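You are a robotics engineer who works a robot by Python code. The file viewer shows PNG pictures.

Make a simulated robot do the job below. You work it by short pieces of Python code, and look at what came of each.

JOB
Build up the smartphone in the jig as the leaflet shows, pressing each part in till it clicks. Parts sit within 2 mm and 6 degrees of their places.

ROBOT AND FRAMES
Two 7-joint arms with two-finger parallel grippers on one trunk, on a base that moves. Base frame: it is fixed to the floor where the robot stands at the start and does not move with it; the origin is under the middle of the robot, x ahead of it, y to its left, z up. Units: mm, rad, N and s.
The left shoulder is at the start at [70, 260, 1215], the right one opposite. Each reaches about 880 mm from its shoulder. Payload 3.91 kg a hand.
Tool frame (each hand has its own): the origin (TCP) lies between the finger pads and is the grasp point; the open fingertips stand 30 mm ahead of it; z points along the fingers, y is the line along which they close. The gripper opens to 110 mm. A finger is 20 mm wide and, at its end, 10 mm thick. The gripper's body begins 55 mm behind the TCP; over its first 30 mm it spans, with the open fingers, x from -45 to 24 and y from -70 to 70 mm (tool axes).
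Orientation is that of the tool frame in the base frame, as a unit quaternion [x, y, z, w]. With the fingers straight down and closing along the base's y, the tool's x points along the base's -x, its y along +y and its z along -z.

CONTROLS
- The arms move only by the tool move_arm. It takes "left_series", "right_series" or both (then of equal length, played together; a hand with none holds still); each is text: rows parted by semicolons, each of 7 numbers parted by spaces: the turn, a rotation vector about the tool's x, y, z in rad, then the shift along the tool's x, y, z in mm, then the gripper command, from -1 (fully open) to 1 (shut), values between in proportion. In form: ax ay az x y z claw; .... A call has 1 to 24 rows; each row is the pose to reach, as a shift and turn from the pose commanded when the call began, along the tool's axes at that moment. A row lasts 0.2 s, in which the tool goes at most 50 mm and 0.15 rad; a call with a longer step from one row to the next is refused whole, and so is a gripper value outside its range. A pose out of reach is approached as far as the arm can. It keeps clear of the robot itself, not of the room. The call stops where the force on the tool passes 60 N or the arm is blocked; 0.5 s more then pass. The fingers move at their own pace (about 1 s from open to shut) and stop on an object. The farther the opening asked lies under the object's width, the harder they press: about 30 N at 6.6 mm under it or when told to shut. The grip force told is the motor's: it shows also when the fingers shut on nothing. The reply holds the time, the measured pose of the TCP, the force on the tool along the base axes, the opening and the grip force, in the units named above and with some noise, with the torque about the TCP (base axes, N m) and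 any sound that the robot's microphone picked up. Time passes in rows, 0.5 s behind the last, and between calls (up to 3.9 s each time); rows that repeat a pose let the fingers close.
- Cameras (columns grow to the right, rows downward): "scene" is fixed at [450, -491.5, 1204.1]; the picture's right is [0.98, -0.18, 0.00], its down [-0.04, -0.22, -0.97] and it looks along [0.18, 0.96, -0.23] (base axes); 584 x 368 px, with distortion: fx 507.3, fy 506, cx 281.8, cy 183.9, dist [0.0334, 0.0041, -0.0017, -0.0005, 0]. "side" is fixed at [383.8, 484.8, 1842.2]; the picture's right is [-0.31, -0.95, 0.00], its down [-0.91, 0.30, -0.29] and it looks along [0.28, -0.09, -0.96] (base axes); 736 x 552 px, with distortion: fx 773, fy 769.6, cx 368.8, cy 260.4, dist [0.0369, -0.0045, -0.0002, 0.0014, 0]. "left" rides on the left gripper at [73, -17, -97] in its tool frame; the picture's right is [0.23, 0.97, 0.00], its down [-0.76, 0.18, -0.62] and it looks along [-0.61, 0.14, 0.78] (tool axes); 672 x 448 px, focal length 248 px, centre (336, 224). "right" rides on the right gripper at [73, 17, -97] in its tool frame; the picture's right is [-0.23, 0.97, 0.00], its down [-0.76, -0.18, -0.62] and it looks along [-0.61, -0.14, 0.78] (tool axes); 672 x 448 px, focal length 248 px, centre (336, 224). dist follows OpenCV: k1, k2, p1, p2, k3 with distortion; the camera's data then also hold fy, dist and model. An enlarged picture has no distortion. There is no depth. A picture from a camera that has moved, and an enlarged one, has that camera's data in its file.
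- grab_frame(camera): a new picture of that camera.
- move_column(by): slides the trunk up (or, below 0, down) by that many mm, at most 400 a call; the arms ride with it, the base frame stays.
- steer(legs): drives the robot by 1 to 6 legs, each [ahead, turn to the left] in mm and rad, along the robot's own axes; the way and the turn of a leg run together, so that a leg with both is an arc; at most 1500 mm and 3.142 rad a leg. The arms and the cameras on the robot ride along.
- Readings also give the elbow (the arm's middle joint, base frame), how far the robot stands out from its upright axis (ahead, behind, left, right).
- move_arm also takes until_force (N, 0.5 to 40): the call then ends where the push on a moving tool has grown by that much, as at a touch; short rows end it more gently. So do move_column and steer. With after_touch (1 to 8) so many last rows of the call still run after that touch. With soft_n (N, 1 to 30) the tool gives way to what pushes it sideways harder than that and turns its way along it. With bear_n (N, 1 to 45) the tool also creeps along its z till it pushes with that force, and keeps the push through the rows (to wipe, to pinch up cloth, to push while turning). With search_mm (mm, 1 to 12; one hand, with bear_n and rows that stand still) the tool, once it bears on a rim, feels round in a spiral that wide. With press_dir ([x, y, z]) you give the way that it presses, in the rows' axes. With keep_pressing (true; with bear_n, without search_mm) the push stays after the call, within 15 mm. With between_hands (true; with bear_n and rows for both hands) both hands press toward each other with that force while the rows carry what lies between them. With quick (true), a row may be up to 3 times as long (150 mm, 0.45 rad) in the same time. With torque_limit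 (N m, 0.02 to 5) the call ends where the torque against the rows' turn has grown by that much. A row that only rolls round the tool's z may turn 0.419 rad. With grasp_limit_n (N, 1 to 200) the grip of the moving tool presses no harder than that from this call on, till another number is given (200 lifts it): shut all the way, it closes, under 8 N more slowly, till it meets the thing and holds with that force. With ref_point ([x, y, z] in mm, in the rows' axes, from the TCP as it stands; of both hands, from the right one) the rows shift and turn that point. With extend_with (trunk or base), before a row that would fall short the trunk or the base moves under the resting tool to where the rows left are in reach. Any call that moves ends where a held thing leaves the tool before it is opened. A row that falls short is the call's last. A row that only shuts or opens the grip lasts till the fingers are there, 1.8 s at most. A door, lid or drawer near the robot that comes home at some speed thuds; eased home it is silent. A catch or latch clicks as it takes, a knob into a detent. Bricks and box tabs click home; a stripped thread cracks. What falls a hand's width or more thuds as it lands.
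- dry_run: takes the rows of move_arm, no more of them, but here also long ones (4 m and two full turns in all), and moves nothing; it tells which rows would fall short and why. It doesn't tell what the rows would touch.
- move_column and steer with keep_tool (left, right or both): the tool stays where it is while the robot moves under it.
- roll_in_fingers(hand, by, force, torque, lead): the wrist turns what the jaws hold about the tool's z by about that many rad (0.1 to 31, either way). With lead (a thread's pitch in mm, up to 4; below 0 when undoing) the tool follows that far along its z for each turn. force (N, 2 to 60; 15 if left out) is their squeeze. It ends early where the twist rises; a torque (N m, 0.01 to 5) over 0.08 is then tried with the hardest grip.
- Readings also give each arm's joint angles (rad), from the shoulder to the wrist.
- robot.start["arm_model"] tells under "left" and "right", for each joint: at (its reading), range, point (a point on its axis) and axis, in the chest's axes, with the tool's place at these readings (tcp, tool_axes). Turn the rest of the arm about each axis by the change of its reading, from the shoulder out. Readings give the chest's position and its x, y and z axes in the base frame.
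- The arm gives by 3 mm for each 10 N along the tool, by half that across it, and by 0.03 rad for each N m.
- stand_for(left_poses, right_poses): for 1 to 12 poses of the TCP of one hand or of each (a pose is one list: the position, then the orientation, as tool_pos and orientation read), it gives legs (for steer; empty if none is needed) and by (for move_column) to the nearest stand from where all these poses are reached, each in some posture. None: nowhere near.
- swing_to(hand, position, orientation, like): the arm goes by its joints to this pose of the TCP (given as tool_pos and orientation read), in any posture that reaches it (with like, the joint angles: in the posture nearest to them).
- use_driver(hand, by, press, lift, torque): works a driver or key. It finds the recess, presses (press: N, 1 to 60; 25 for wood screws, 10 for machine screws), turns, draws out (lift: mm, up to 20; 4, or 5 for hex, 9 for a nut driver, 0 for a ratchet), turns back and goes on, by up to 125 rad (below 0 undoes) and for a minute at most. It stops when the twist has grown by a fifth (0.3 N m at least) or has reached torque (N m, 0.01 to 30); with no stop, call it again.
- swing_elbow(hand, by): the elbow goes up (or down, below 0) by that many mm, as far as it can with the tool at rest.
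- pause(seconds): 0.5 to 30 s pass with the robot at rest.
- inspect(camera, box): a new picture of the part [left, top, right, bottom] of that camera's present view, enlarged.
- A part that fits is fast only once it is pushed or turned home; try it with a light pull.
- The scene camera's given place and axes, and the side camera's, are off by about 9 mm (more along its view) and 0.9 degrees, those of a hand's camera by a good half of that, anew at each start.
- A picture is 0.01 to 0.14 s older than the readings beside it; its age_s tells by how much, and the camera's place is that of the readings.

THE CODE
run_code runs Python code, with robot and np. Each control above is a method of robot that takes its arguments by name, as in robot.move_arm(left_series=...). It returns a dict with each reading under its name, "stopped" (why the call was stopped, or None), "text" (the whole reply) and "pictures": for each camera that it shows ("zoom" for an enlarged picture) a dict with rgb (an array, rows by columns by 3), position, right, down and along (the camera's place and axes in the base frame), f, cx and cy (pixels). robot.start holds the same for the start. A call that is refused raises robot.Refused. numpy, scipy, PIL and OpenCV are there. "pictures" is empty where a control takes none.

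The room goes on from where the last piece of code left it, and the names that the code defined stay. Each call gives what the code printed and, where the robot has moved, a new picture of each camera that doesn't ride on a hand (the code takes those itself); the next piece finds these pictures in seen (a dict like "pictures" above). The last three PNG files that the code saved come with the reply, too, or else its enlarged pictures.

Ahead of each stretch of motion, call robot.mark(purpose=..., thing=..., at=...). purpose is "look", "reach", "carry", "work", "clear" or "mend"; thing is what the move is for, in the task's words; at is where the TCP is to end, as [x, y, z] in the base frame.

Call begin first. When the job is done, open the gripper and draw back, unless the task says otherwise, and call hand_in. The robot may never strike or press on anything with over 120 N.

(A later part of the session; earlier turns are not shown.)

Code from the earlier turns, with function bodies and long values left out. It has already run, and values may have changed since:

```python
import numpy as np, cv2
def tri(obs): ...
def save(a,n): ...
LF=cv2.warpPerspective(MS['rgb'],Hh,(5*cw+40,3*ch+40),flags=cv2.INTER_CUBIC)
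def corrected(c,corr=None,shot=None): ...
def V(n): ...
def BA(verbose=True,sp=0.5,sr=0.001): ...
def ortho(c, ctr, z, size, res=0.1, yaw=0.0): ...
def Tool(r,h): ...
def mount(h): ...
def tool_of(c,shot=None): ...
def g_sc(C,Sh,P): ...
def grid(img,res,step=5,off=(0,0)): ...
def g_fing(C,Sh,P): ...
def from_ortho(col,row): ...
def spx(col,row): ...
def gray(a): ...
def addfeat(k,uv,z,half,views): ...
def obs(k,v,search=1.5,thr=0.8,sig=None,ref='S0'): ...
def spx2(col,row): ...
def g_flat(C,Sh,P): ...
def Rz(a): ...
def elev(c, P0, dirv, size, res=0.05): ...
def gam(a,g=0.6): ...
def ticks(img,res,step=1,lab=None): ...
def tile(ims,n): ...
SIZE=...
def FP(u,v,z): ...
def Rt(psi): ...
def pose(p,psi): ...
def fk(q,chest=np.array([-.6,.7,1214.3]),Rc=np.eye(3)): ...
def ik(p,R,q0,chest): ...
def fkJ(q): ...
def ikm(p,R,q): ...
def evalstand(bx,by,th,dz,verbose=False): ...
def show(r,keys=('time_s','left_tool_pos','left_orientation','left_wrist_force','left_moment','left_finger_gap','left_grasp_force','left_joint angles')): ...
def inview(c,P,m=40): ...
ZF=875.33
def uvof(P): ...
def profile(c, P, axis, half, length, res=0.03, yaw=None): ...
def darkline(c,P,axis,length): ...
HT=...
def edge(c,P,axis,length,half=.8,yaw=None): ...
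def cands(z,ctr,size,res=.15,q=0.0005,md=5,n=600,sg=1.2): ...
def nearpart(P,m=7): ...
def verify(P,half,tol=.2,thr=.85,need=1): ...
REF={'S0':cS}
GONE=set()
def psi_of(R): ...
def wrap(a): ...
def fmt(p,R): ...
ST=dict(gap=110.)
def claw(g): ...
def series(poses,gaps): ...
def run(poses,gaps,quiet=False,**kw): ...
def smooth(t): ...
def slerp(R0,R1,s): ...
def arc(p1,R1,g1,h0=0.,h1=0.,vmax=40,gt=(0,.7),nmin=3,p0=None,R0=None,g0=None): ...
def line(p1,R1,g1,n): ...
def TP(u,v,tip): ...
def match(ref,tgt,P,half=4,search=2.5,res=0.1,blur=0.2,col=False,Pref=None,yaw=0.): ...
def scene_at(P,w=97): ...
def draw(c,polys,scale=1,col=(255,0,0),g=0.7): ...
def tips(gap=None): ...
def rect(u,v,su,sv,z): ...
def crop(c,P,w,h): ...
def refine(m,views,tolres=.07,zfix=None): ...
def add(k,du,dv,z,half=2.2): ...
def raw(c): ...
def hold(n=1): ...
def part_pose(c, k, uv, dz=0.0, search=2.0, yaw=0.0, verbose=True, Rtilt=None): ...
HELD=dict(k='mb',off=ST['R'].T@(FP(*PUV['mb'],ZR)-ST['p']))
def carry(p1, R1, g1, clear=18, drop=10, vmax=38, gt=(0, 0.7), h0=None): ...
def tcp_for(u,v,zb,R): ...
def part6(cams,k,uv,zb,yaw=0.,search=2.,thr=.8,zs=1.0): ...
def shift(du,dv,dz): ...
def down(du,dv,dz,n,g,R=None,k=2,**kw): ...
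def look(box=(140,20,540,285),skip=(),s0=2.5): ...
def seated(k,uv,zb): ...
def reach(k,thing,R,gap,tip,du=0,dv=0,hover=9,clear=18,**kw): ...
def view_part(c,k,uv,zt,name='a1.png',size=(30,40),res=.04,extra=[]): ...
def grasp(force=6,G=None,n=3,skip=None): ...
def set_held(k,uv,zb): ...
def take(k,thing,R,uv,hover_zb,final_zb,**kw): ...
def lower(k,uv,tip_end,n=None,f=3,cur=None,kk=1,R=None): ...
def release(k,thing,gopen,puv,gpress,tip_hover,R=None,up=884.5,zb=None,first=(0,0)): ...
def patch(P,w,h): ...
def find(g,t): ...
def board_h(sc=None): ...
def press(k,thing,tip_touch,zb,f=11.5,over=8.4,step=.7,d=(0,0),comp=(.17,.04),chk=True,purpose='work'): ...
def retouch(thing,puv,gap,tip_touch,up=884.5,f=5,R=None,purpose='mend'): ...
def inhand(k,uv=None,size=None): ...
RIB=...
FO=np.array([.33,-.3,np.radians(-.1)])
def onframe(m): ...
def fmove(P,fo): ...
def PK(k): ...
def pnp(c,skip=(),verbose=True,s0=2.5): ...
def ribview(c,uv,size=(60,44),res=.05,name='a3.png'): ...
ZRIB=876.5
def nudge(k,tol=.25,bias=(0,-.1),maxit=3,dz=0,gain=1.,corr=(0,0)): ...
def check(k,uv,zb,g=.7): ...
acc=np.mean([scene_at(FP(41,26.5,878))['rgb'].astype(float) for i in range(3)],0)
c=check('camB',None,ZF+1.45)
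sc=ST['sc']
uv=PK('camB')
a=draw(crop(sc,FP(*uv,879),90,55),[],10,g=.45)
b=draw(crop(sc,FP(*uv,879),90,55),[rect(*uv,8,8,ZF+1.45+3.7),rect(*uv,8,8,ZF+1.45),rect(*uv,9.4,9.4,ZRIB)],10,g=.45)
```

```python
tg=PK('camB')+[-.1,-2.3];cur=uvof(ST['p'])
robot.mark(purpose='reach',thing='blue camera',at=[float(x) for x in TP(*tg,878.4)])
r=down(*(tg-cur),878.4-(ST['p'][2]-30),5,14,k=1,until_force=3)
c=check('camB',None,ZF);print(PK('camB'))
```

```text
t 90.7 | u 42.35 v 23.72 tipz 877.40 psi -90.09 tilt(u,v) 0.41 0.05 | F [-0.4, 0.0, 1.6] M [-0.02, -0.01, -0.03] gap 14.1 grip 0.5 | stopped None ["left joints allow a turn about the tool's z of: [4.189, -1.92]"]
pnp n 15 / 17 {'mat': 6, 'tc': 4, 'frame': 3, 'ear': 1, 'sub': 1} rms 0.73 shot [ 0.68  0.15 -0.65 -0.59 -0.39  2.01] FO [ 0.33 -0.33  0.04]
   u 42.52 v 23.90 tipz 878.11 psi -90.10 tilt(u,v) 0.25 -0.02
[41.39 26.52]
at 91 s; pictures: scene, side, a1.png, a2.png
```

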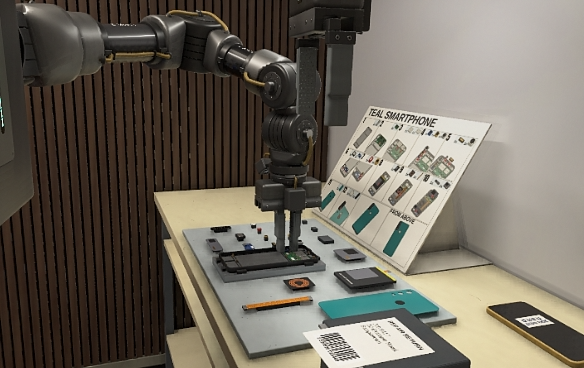

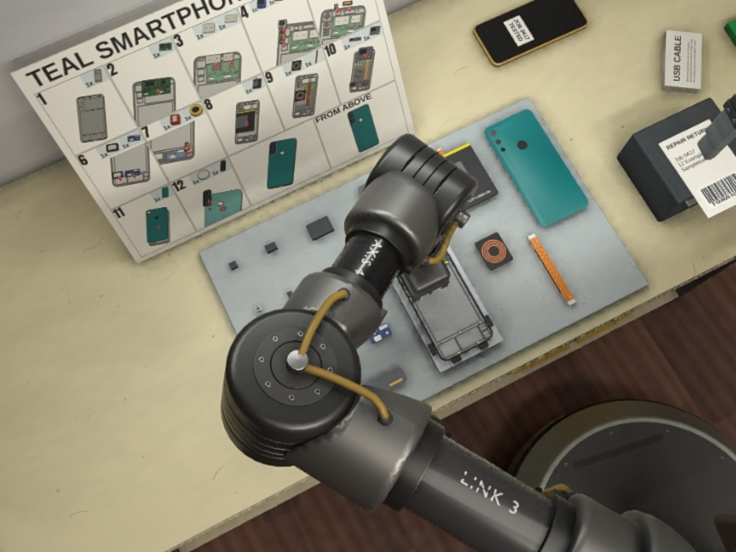

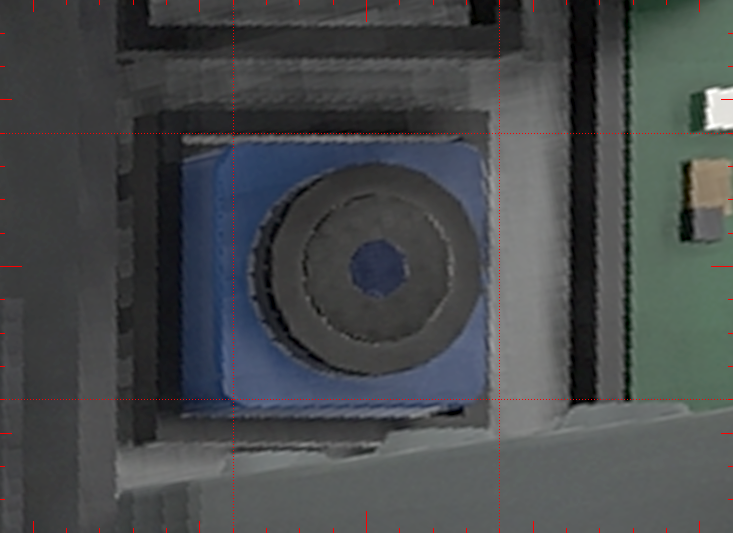

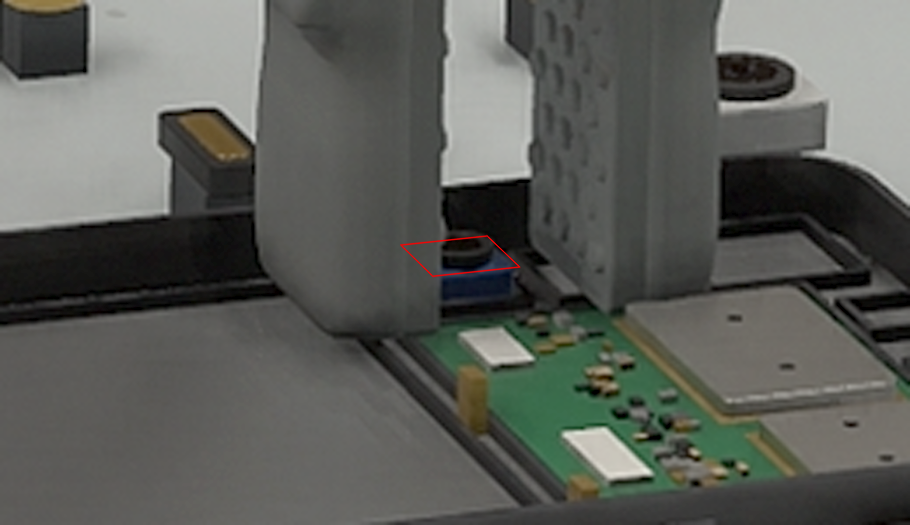

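```python
r=down(41.25-42.52,.3,1.0,1,14,k=1);c=look()
e=41.25-uvof(ST['p'])[0];print(e)
if abs(e)>.2: r=down(e,0,0,1,14,k=1);c=look()
robot.mark(purpose='work',thing='blue camera',at=[float(x) for x in shift(0,0,.5)])
r=run(hold(1),[0],grasp_limit_n=3)
c=check('camB',None,ZF-.2)
```

```text
t 91.3 | u 41.44 v 24.98 tipz 877.70 psi -90.18 tilt(u,v) 0.48 -0.04 | F [-0.3, -0.2, 0.3] M [0.04, 0.01, -0.02] gap 14.1 grip 0.1 | stopped None ["left joints allow a turn about the tool's z of: [4.189, -1.92]"]
pnp n 15 / 15 {'mat': 6, 'tc': 4, 'frame': 3, 'ear': 1, 'sub': 1} rms 0.73 shot [-1.19  3.65  0.37 -0.19  0.61  0.15] FO [ 0.35 -0.29  0.02]
   u 41.44 v 24.46 tipz 879.06 psi -90.07 tilt(u,v) 0.33 0.07
-0.19435254626736054
t 92.6 | u 41.01 v 24.84 tipz 878.20 psi -90.18 tilt(u,v) 0.48 -0.04 | F [-0.4, -0.4, -0.7] M [0.0, 0.0, -0.02] gap 7.2 grip 30.3 | stopped None ["left joints allow a turn about the tool's z of: [4.189, -1.92]"]
pnp n 17 / 21 {'mat': 7, 'tc': 4, 'frame': 4, 'ear': 1, 'sub': 1} rms 0.76 shot [-1.16  3.24  0.41 -0.25  0.6   0.16] FO [ 0.03 -0.23  0.06]
   u 40.98 v 24.36 tipz 879.62 psi -90.07 tilt(u,v) 0.33 0.03
at 93 s; pictures: scene, side, a1.png, a2.png
```

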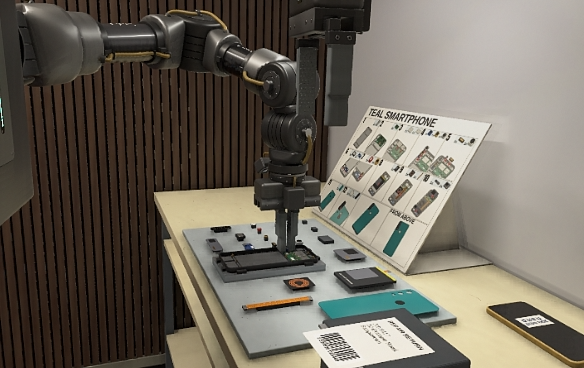

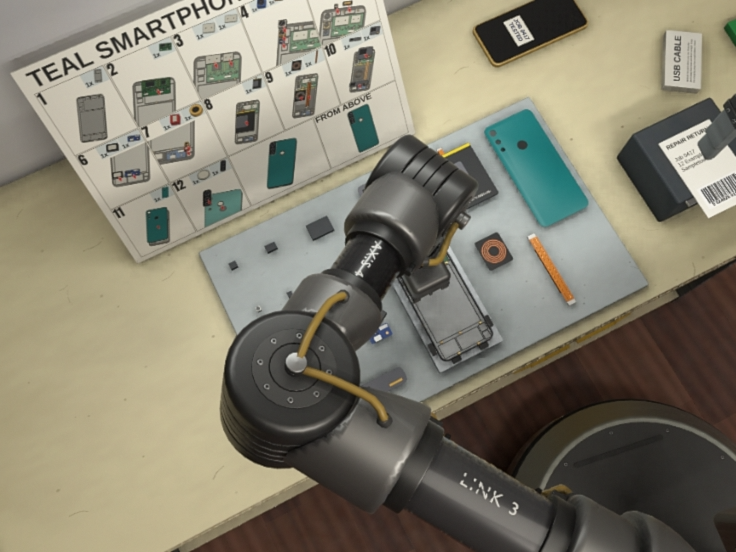

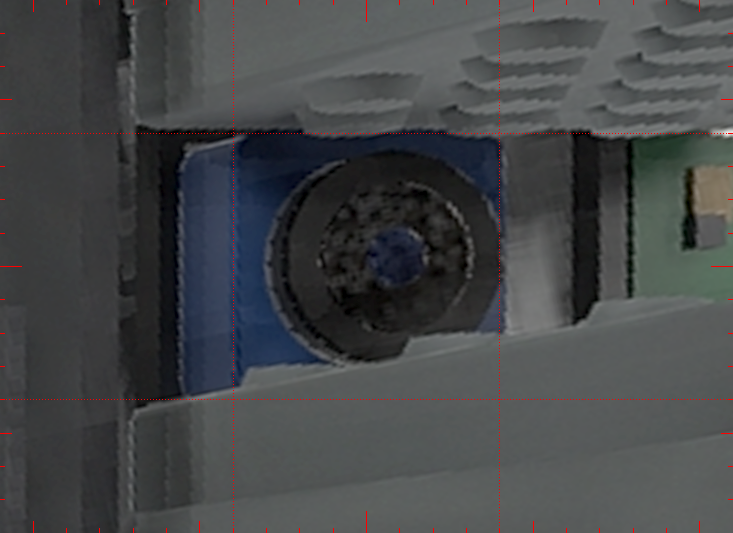

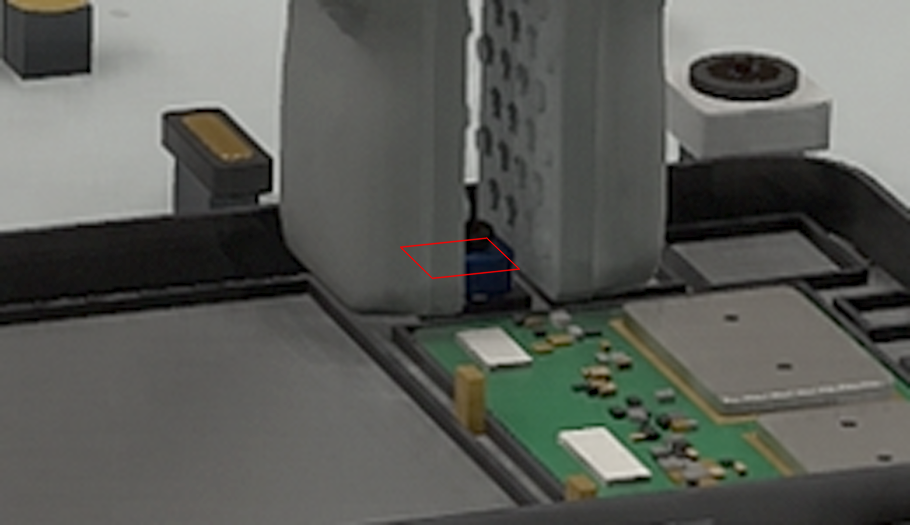

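```python
robot.mark(purpose='mend',thing='blue camera',at=[float(x) for x in shift(0,0,4)])
r=down(0,0,4.0,3,0,grasp_limit_n=7)
c=look();
HELD.update(k='camB',off=np.array([2.1,-.11,33.4]))
c=inhand('camB',PK('camB'));sc=ST['sc'];Pb=ST['Pb'];uv=uvof(Pb)
save(draw(crop(sc,Pb,90,55),[rect(*uv,8,8,Pb[2]+3.7),rect(*uv,8,8,Pb[2])],10,g=.45),'a2.png')
```

```text
t 93.5 | u 40.72 v 25.60 tipz 882.20 psi -90.18 tilt(u,v) 0.48 -0.04 | F [-0.2, 0.4, -1.2] M [0.02, 0.01, 0.02] gap 7.5 grip 7.9 | stopped None ["left joints allow a turn about the tool's z of: [4.189, -1.92]"]
pnp n 22 / 25 {'mat': 8, 'tc': 4, 'frame': 8, 'ear': 1, 'sub': 1} rms 0.81 shot [-1.85  0.83 -1.72  0.18 -0.26  1.04] FO [-0.12 -0.26  0.11]
   u 40.66 v 25.08 tipz 883.97 psi -90.07 tilt(u,v) 0.30 0.05
pnp n 21 / 24 {'mat': 8, 'tc': 4, 'frame': 8, 'ear': 1} rms 0.82 shot [-1.81  0.86 -1.63  0.16 -0.27  1.07] FO [-0.15 -0.29  0.12]
   u 40.65 v 25.08 tipz 883.99 psi -90.06 tilt(u,v) 0.30 0.05
   part by offset [40.71 27.21] zb 880.59 target [40.91 26.62]
   res 0.025 centre px 439.5 319.5
at 94 s; pictures: scene, side, a1.png, a2.png
```

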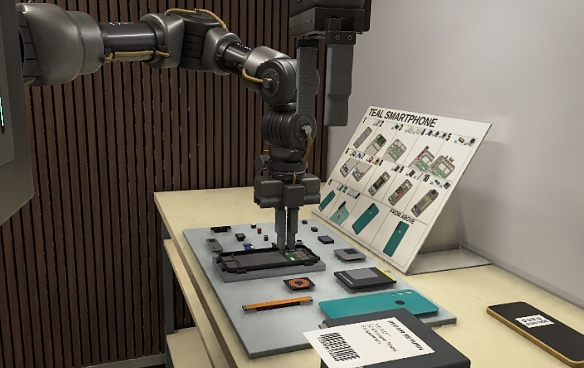

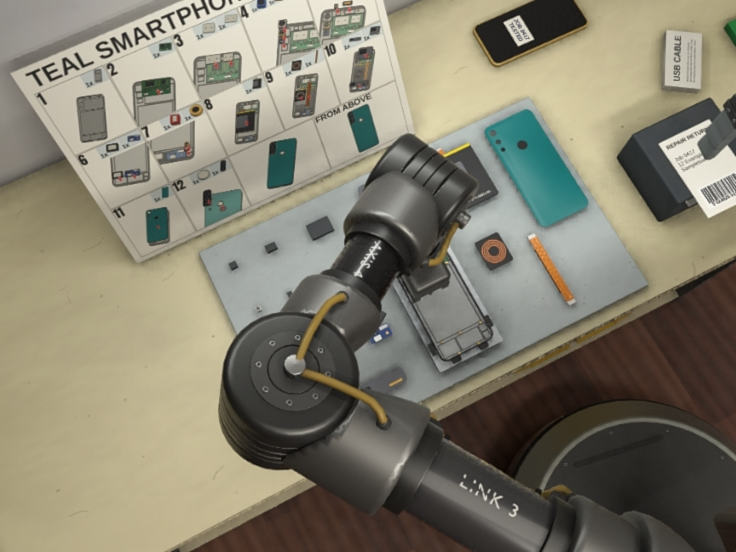

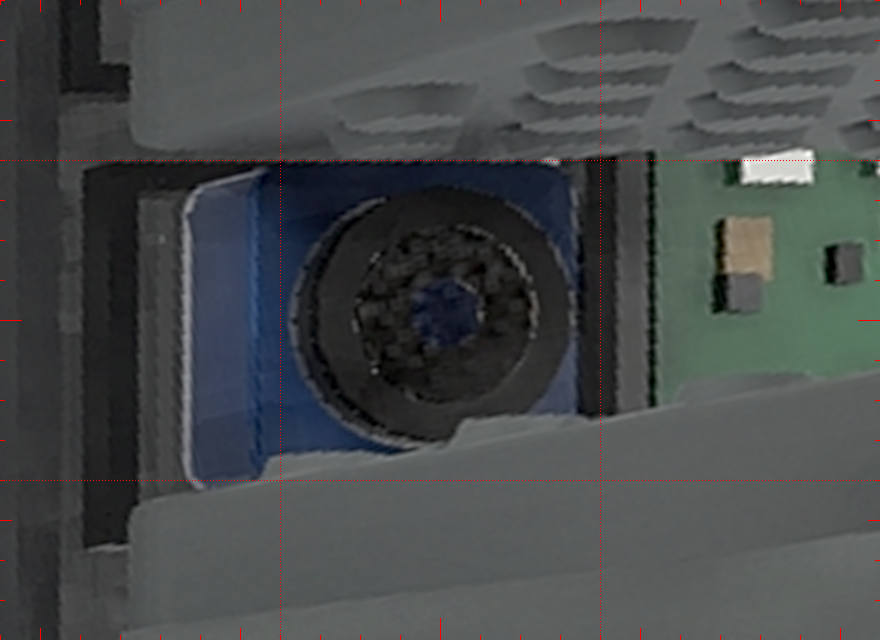

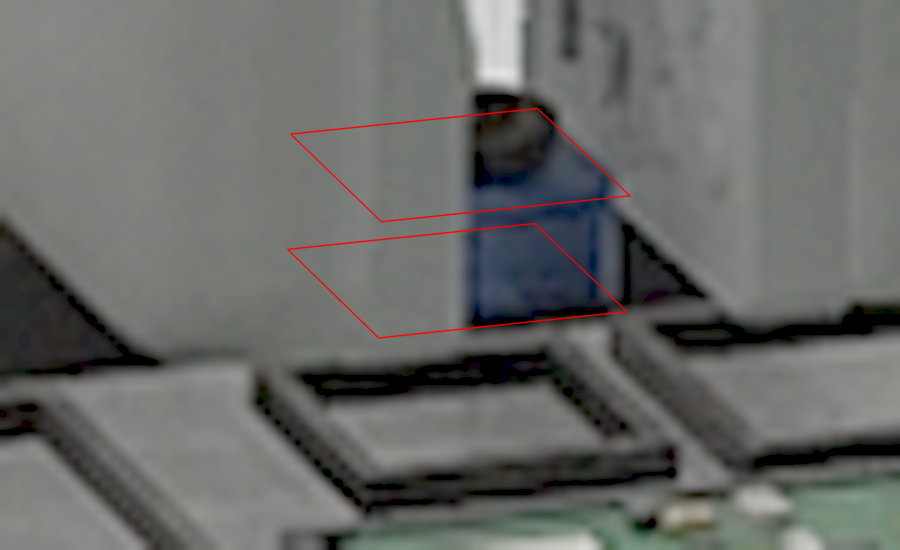

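```python
HT.update(camB=3.6,camY=4.0,camG=4.45,camF=2.85)
set_held('camB',(40.71,27.64),880.5);ST['Pb']=ST['p']+ST['R']@HELD['off']
c=lower('camB',PK('camB')+[-.5,-.1],878.4+3.5,f=2.5,n=2)
nudge('camB',tol=.2,maxit=2)
```

```text
held {'k': 'camB', 'off': array([ 2.53, -0.11, 33.49])}
t 94.4 | u 39.88 v 24.72 tipz 879.60 psi -90.18 tilt(u,v) 0.48 -0.04 | F [0.2, 0.5, -0.4] M [0.01, -0.02, 0.01] gap 7.5 grip 8.1 | stopped None ["left joints allow a turn about the tool's z of: [4.189, -1.92]"]
pnp n 22 / 22 {'mat': 8, 'tc': 4, 'frame': 8, 'ear': 1, 'sub': 1} rms 0.92 shot [-0.54  1.47 -1.37 -1.02  0.11  1.98] FO [-0.19 -0.28  0.14]
   u 40.31 v 23.32 tipz 881.03 psi -90.09 tilt(u,v) 0.27 0.02
   part by offset [40.36 25.86] zb 877.54 target [40.38 26.5 ]
   res 0.025 centre px 439.5 319.5
t 94.7 | u 40.09 v 24.79 tipz 879.40 psi -90.18 tilt(u,v) 0.48 -0.04 | F [-0.1, 0.3, 0.4] M [0.0, -0.01, 0.0] gap 7.5 grip 8.5 | stopped None ["left joints allow a turn about the tool's z of: [4.189, -1.92]"]
pnp n 23 / 24 {'mat': 8, 'tc': 4, 'frame': 9, 'ear': 1, 'sub': 1} rms 0.93 shot [-0.68  1.57 -1.26 -1.02  0.13  1.9 ] FO [-0.18 -0.29  0.13]
   u 40.51 v 23.39 tipz 880.87 psi -90.08 tilt(u,v) 0.25 0.01
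   part by offset [40.55 25.92] zb 877.37 target [40.83 26.53]
   res 0.025 centre px 439.5 319.5
t 95.2 | u 42.07 v 25.79 tipz 879.50 psi -90.18 tilt(u,v) 0.32 -0.03 | F [0.1, -0.7, 0.8] M [-0.02, -0.01, 0.01] gap 7.5 grip 8.2 | stopped None ["left joints allow a turn about the tool's z of: [4.189, -1.92]"]
pnp n 18 / 20 {'mat': 7, 'tc': 4, 'frame': 5, 'ear': 1, 'sub': 1} rms 0.76 shot [-0.47  1.91 -0.35  0.08 -0.5   0.47] FO [-0.19 -0.31  0.1 ]
   u 41.18 v 24.50 tipz 880.48 psi -90.11 tilt(u,v) 0.26 -0.02
   part by offset [41.23 27.02] zb 876.99 target [40.83 26.51]
   res 0.025 centre px 439.5 319.5
   left [-0.38 -0.54]
at 95 s; pictures: scene, side, a1.png, a2.png
```

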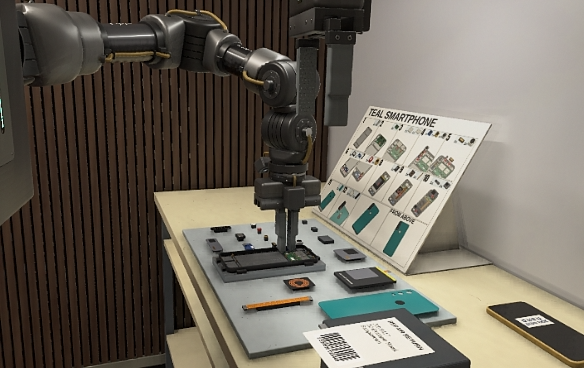

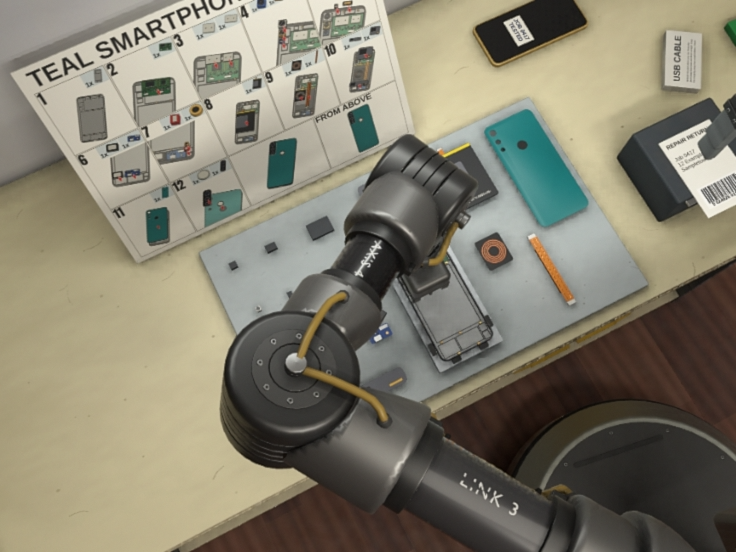

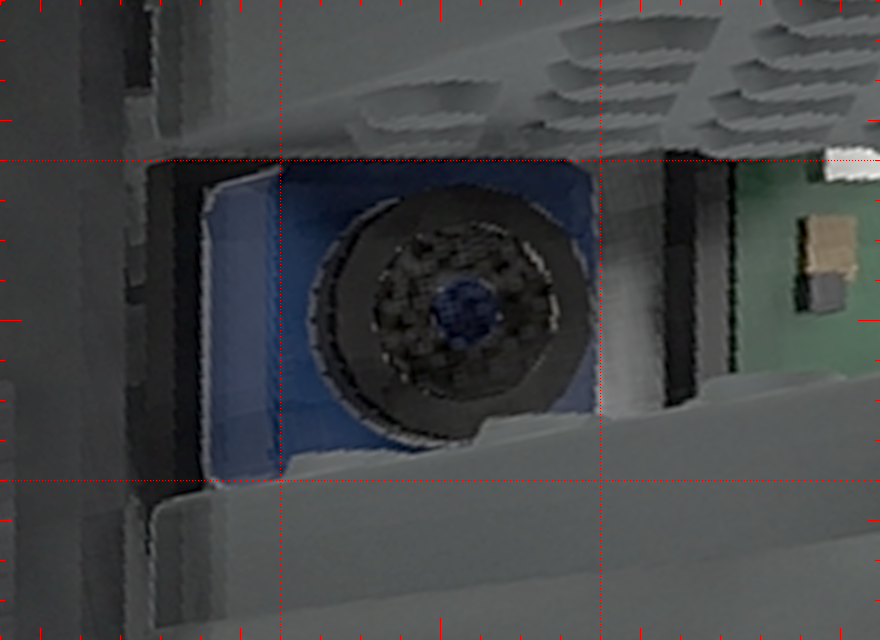

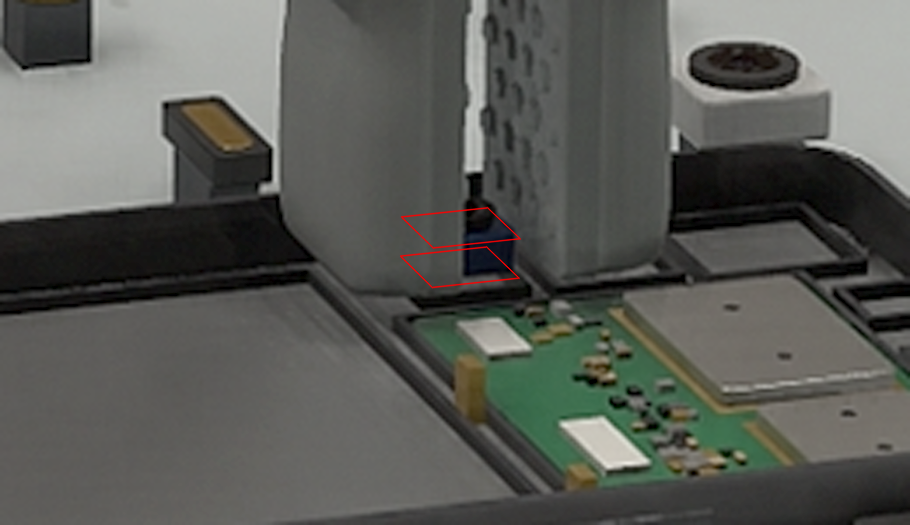

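```python
def step(du,dv,dz,g=0,settle=2,R=None,**kw):
    p=shift(du,dv,dz);R=ST['R'] if R is None else R
    return run([(p,R)]*(1+settle),[g]*(1+settle),**kw)
r=step(-.38,-.54,.9);c=inhand('camB',PK('camB'))
```

```text
t 95.9 | u 41.14 v 23.10 tipz 880.30 psi -90.02 tilt(u,v) 0.32 -0.03 | F [-0.3, -0.3, 0.5] M [-0.01, -0.01, -0.02] gap 7.5 grip 7.6 | stopped None ["left joints allow a turn about the tool's z of: [4.189, -1.92]"]
pnp n 22 / 24 {'mat': 8, 'tc': 4, 'frame': 8, 'ear': 1, 'sub': 1} rms 0.83 shot [-0.67  1.18 -0.29 -0.84 -0.01  2.2 ] FO [-0.17 -0.28  0.12]
   u 41.00 v 23.76 tipz 882.28 psi -90.07 tilt(u,v) 0.27 0.00
   part by offset [41.05 26.29] zb 878.79 target [40.85 26.58]
   res 0.025 centre px 439.5 319.5
at 96 s; pictures: scene, side, a1.png, a2.png
```

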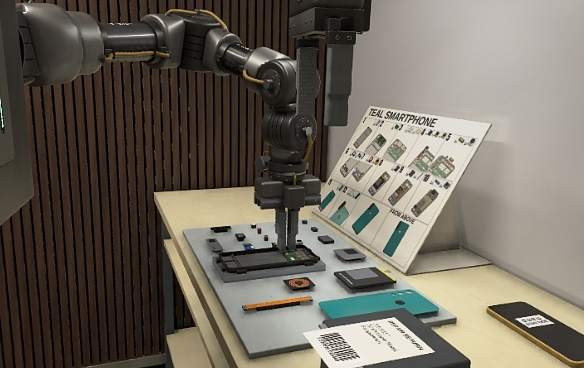

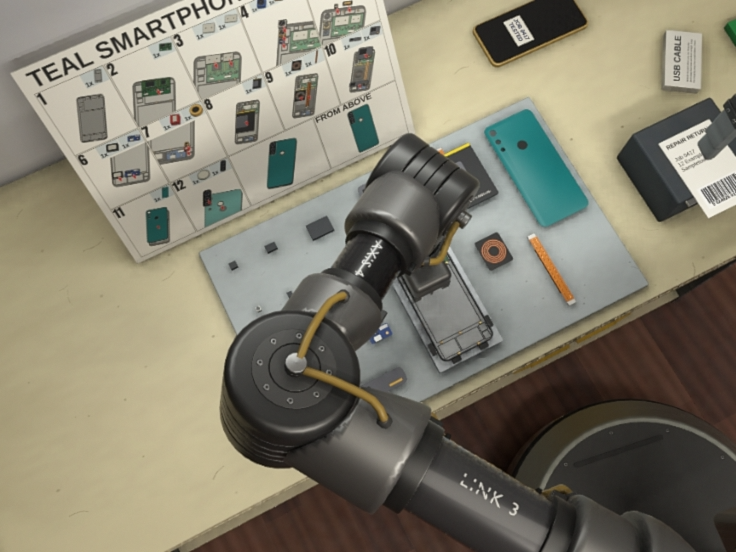

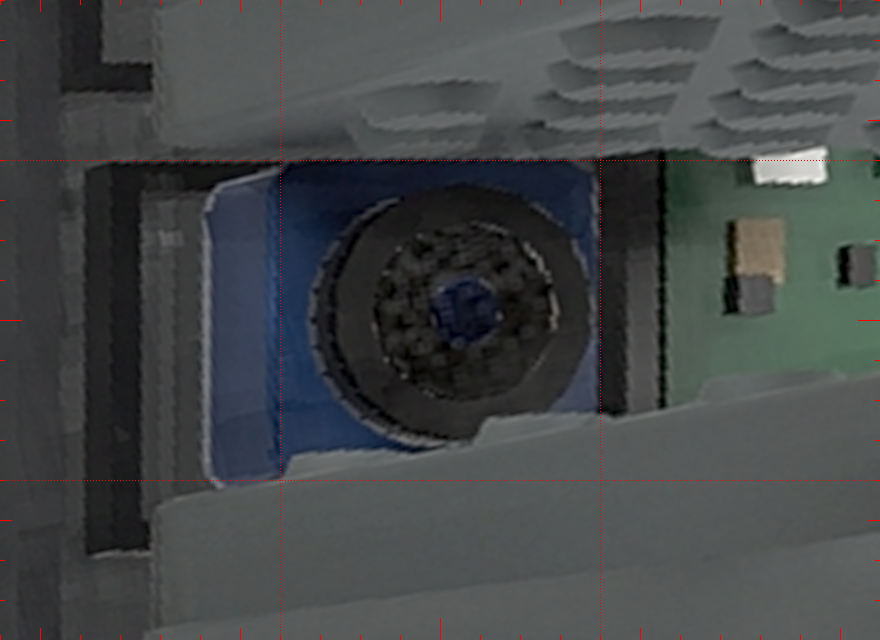

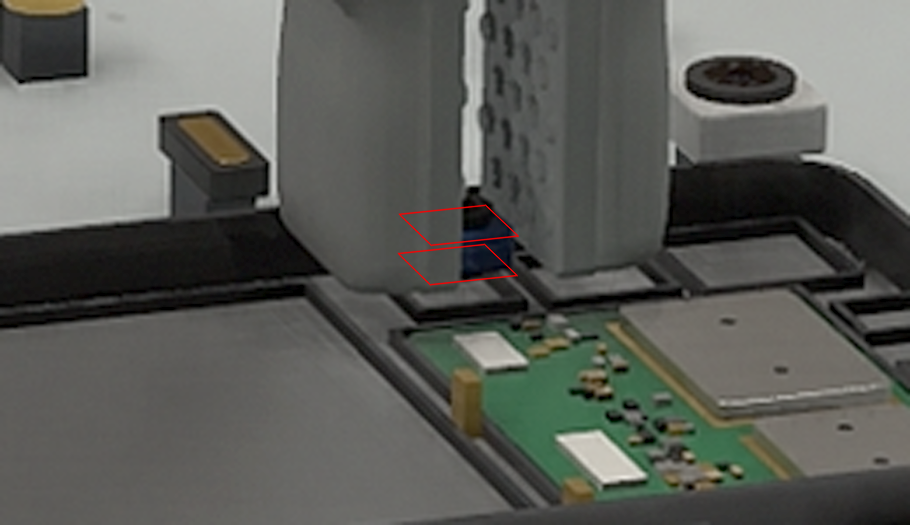

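```python
r=down(-.2,.1,-3.0,5,0,k=1,until_force=3);c=inhand('camB',PK('camB'))
```

```text
t 97.1 | u 41.16 v 23.91 tipz 878.00 psi -90.02 tilt(u,v) 0.32 -0.03 | F [0.7, 0.7, 1.6] M [-0.02, -0.01, 0.0] gap 7.5 grip 8.2 | stopped None ["left joints allow a turn about the tool's z of: [4.189, -1.92]"]
pnp n 18 / 19 {'mat': 7, 'tc': 4, 'frame': 5, 'ear': 1, 'sub': 1} rms 0.79 shot [-0.58  0.97 -1.    0.94  0.87  0.96] FO [-0.19 -0.3   0.12]
   u 41.03 v 24.23 tipz 879.34 psi -90.09 tilt(u,v) 0.28 -0.00
   part by offset [41.08 26.76] zb 875.85 target [40.86 26.62]
   res 0.025 centre px 439.5 319.5
at 97 s; pictures: scene, side, a1.png, a2.png
```

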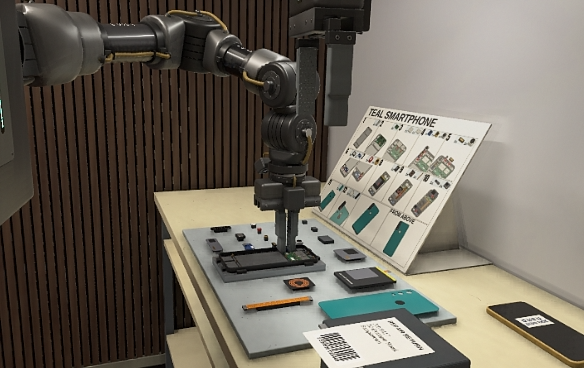

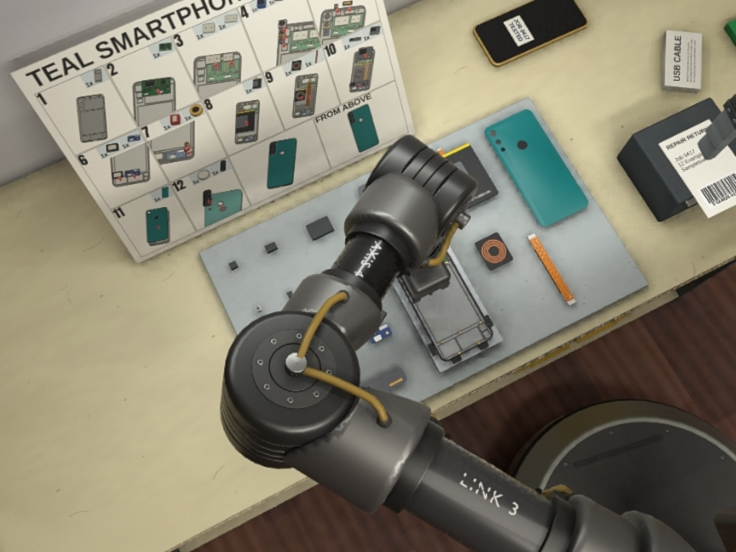

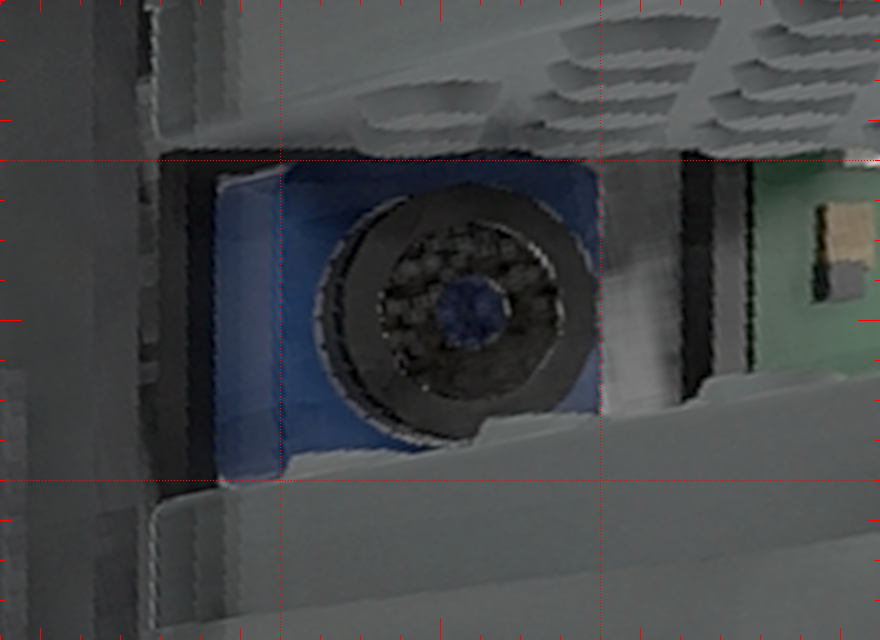

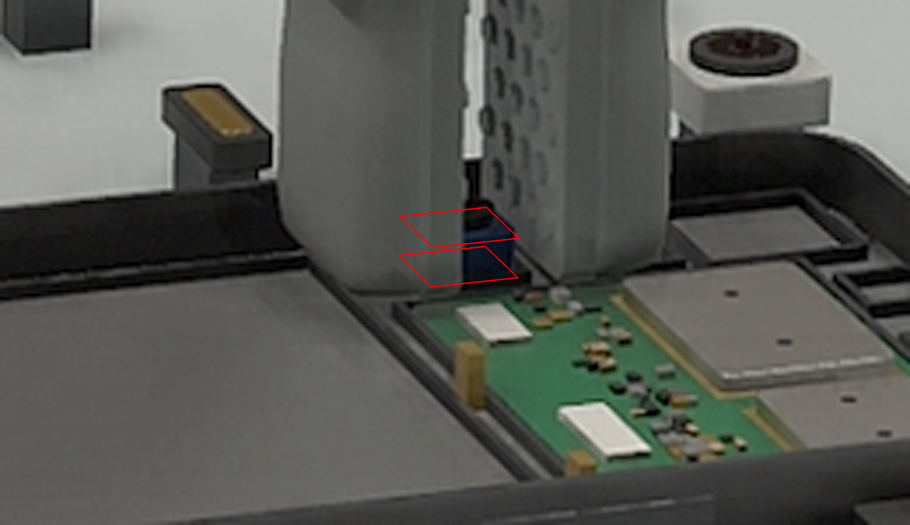

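```python
robot.mark(purpose='work',thing='blue camera',at=[float(x) for x in shift(0,0,-.7)])
r=down(-.05,-.15,-2.4,5,0,k=2);c=inhand('camB',PK('camB'))
```

```text
t 98.2 | u 41.21 v 24.81 tipz 876.20 psi -90.02 tilt(u,v) 0.32 -0.03 | F [-0.4, 0.5, 4.9] M [0.03, 0.05, -0.02] gap 7.5 grip 8.4 | stopped None ["left joints allow a turn about the tool's z of: [4.189, -1.92]", 'heard: snap']
pnp n 17 / 19 {'mat': 7, 'tc': 4, 'frame': 5, 'ear': 1} rms 0.71 shot [-1.6   1.15 -2.25 -0.22  0.1   1.03] FO [-0.2  -0.31  0.11]
   u 40.80 v 23.69 tipz 878.15 psi -90.07 tilt(u,v) 0.28 0.05
   part by offset [40.85 26.25] zb 874.66 target [40.83 26.59]
   res 0.025 centre px 439.5 319.5
at 98 s; pictures: scene, side, a1.png, a2.png
```

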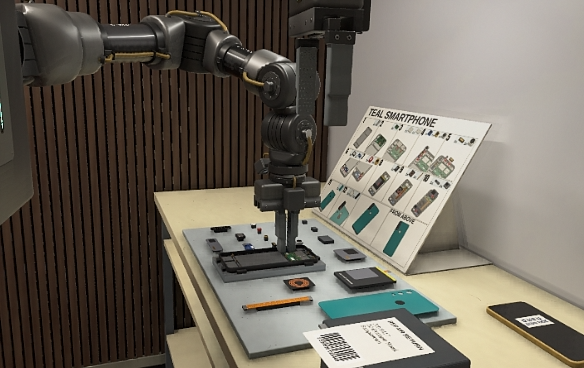

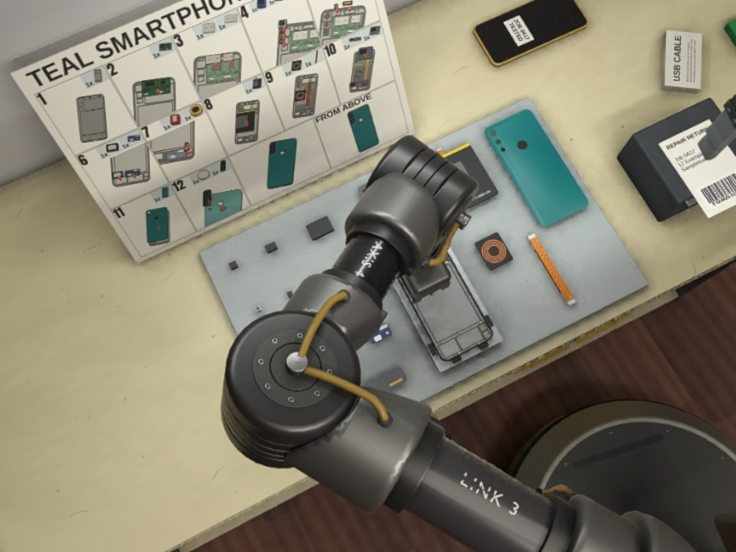

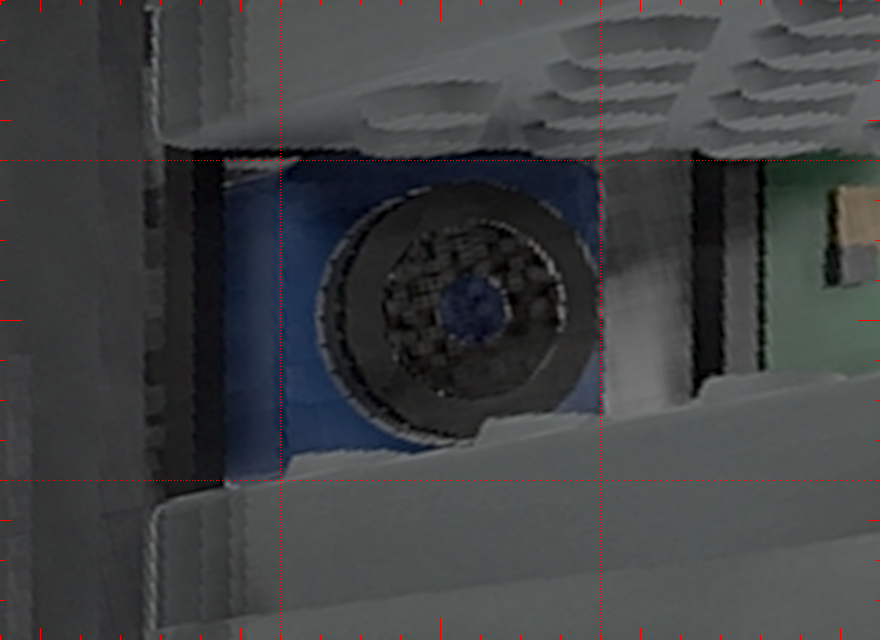

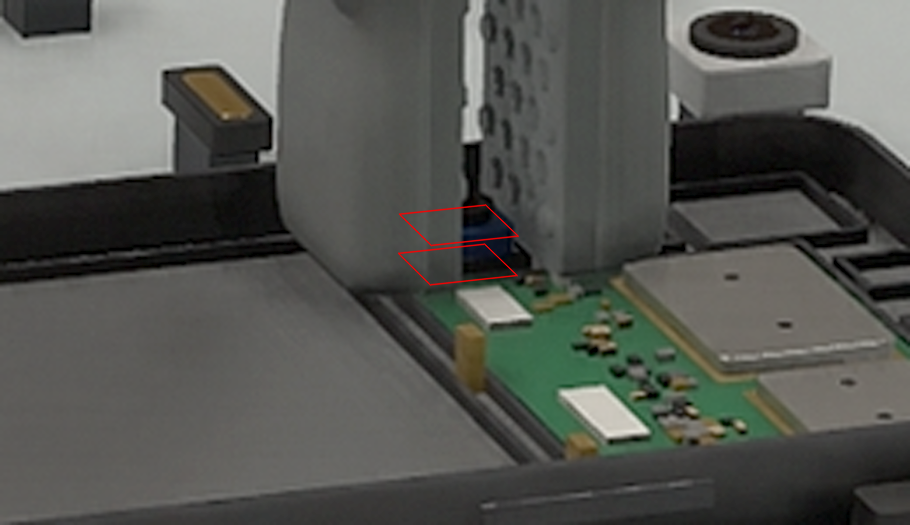

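```python
import inspect as _i
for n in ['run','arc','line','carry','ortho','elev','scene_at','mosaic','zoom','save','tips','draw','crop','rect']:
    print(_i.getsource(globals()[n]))
print(RIB, SIZE, HT, FO, GONE, HELD)
print(fmt(ST['p'],ST['R']))
print(type(LF), getattr(LF,'shape',None))
save(LF,'a1.png')
```

```text
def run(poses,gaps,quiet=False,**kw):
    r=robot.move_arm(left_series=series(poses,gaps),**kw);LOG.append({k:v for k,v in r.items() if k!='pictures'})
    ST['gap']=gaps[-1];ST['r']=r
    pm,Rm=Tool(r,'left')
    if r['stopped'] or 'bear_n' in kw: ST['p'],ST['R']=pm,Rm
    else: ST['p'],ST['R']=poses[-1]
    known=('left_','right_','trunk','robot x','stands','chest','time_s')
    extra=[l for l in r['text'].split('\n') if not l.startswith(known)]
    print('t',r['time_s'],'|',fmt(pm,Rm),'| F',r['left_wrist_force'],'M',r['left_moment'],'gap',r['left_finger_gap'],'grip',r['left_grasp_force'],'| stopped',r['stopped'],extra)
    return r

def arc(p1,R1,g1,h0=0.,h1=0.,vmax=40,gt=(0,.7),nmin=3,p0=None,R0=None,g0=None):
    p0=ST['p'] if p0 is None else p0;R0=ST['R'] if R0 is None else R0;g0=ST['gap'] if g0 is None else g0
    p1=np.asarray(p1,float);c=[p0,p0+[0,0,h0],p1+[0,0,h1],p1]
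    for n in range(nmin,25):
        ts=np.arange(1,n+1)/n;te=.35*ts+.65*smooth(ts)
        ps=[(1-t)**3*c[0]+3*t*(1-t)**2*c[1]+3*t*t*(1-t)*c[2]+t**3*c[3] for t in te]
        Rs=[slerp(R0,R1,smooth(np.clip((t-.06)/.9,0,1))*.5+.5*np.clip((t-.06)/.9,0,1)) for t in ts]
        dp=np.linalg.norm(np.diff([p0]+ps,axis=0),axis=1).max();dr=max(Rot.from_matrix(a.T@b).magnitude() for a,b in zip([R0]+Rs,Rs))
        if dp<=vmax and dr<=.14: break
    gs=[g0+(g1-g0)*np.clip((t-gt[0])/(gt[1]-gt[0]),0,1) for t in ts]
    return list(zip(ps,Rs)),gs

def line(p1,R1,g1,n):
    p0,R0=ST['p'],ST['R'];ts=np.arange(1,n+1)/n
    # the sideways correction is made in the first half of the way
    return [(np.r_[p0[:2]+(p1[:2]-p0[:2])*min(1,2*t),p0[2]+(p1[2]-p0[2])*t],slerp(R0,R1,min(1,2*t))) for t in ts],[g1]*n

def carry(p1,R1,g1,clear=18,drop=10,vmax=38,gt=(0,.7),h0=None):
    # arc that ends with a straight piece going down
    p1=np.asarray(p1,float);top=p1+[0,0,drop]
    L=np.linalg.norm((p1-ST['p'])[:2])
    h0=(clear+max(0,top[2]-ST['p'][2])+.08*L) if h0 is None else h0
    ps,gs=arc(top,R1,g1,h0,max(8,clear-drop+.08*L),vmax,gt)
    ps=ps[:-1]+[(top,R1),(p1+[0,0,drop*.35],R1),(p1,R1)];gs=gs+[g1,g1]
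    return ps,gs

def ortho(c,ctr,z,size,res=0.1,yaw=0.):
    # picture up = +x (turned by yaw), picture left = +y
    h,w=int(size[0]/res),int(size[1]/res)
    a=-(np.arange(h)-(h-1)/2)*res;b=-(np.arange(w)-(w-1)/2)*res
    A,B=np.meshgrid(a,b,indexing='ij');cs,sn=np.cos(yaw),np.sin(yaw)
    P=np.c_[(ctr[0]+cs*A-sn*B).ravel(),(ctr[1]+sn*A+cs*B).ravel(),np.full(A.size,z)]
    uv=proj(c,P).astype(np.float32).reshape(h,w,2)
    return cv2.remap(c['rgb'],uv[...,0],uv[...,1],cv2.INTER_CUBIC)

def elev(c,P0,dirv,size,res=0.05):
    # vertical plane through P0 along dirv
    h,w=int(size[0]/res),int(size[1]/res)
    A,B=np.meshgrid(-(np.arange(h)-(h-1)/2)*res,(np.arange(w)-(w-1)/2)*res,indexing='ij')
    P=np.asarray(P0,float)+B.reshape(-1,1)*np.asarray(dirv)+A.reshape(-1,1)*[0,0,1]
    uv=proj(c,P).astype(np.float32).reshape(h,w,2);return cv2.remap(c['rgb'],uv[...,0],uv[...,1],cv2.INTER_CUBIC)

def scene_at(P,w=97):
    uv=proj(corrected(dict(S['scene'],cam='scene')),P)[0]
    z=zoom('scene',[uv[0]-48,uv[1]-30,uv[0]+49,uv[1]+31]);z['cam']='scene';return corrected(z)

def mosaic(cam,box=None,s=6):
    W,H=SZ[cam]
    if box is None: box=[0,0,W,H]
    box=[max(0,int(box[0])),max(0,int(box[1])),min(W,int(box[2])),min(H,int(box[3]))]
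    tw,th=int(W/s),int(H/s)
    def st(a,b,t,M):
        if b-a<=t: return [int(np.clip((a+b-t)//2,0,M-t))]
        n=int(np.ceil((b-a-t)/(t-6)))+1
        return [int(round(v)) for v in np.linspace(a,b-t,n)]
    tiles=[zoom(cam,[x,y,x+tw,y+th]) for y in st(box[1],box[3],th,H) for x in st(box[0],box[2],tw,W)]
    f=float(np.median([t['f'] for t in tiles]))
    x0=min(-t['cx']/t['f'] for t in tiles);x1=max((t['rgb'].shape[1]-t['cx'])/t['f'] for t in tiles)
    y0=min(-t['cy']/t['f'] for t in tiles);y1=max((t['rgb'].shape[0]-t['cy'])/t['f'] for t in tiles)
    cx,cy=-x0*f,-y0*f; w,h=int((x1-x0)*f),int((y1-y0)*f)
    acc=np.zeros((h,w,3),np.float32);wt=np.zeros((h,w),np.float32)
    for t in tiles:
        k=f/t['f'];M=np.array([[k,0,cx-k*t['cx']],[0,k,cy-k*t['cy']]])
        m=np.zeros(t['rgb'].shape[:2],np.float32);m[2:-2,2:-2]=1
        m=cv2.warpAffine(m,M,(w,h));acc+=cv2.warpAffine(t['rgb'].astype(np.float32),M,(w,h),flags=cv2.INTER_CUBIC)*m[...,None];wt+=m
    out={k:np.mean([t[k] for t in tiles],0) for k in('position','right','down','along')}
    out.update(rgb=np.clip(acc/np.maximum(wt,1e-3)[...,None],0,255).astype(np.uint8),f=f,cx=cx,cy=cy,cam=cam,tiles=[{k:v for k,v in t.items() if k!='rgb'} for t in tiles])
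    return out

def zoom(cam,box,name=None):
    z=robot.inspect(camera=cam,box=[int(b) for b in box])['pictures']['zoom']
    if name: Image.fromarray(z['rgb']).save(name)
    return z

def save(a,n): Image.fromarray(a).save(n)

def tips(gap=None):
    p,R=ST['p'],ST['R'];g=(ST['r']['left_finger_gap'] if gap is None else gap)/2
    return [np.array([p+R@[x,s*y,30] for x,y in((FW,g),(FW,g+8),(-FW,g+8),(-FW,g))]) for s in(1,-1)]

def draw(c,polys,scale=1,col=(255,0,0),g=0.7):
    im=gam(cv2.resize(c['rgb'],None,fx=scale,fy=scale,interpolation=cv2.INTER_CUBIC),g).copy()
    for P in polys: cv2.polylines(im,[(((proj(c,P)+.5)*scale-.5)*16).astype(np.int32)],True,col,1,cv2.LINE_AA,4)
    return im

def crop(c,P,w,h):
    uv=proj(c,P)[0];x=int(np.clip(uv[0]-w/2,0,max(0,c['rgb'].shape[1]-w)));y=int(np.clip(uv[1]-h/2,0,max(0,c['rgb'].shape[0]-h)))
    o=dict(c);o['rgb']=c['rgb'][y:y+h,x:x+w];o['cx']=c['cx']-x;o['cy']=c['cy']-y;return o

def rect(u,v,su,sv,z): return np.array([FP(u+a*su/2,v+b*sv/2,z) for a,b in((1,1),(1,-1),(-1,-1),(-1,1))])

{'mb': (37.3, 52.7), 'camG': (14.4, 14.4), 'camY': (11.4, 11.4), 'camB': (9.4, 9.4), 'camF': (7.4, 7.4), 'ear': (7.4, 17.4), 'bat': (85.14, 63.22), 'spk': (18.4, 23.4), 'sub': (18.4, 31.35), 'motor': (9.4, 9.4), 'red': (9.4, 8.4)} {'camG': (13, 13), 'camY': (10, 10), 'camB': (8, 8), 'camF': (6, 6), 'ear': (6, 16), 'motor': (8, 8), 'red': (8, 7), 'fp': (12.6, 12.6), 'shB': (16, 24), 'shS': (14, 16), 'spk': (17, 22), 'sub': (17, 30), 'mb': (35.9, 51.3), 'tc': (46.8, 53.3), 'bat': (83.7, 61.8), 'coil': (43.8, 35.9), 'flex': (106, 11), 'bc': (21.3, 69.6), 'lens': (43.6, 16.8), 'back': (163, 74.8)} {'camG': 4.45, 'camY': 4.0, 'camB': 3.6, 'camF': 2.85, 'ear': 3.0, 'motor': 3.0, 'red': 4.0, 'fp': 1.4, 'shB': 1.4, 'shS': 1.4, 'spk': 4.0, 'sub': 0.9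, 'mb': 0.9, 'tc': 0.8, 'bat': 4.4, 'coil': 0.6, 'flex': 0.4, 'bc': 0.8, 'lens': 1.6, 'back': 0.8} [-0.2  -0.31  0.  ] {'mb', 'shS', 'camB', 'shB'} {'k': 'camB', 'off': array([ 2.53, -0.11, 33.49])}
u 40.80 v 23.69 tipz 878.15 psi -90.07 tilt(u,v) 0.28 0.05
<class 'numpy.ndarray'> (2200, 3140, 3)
at 98 s; pictures: none, as the robot has not moved
```

View /tmp/a1.png

```text
The path /tmp/a1.png does not exist. Please provide a valid path.
```

```python
import os;print(os.getcwd())
save(cv2.resize(LF,None,fx=.6,fy=.6,interpolation=cv2.INTER_AREA),'a1.png')
print(list(REF.keys()) if isinstance(REF,dict) else len(REF))
sd=robot.grab_frame(camera='side')['pictures']['side']['rgb'];save(sd,'a2.png')
save(gam(ST['c']['rgb'],.7)[::2,::2].copy(),'a3.png')
```

```text
/workdir/runs/start0
['S0']
at 98 s; pictures: a1.png, a2.png, a3.png
```

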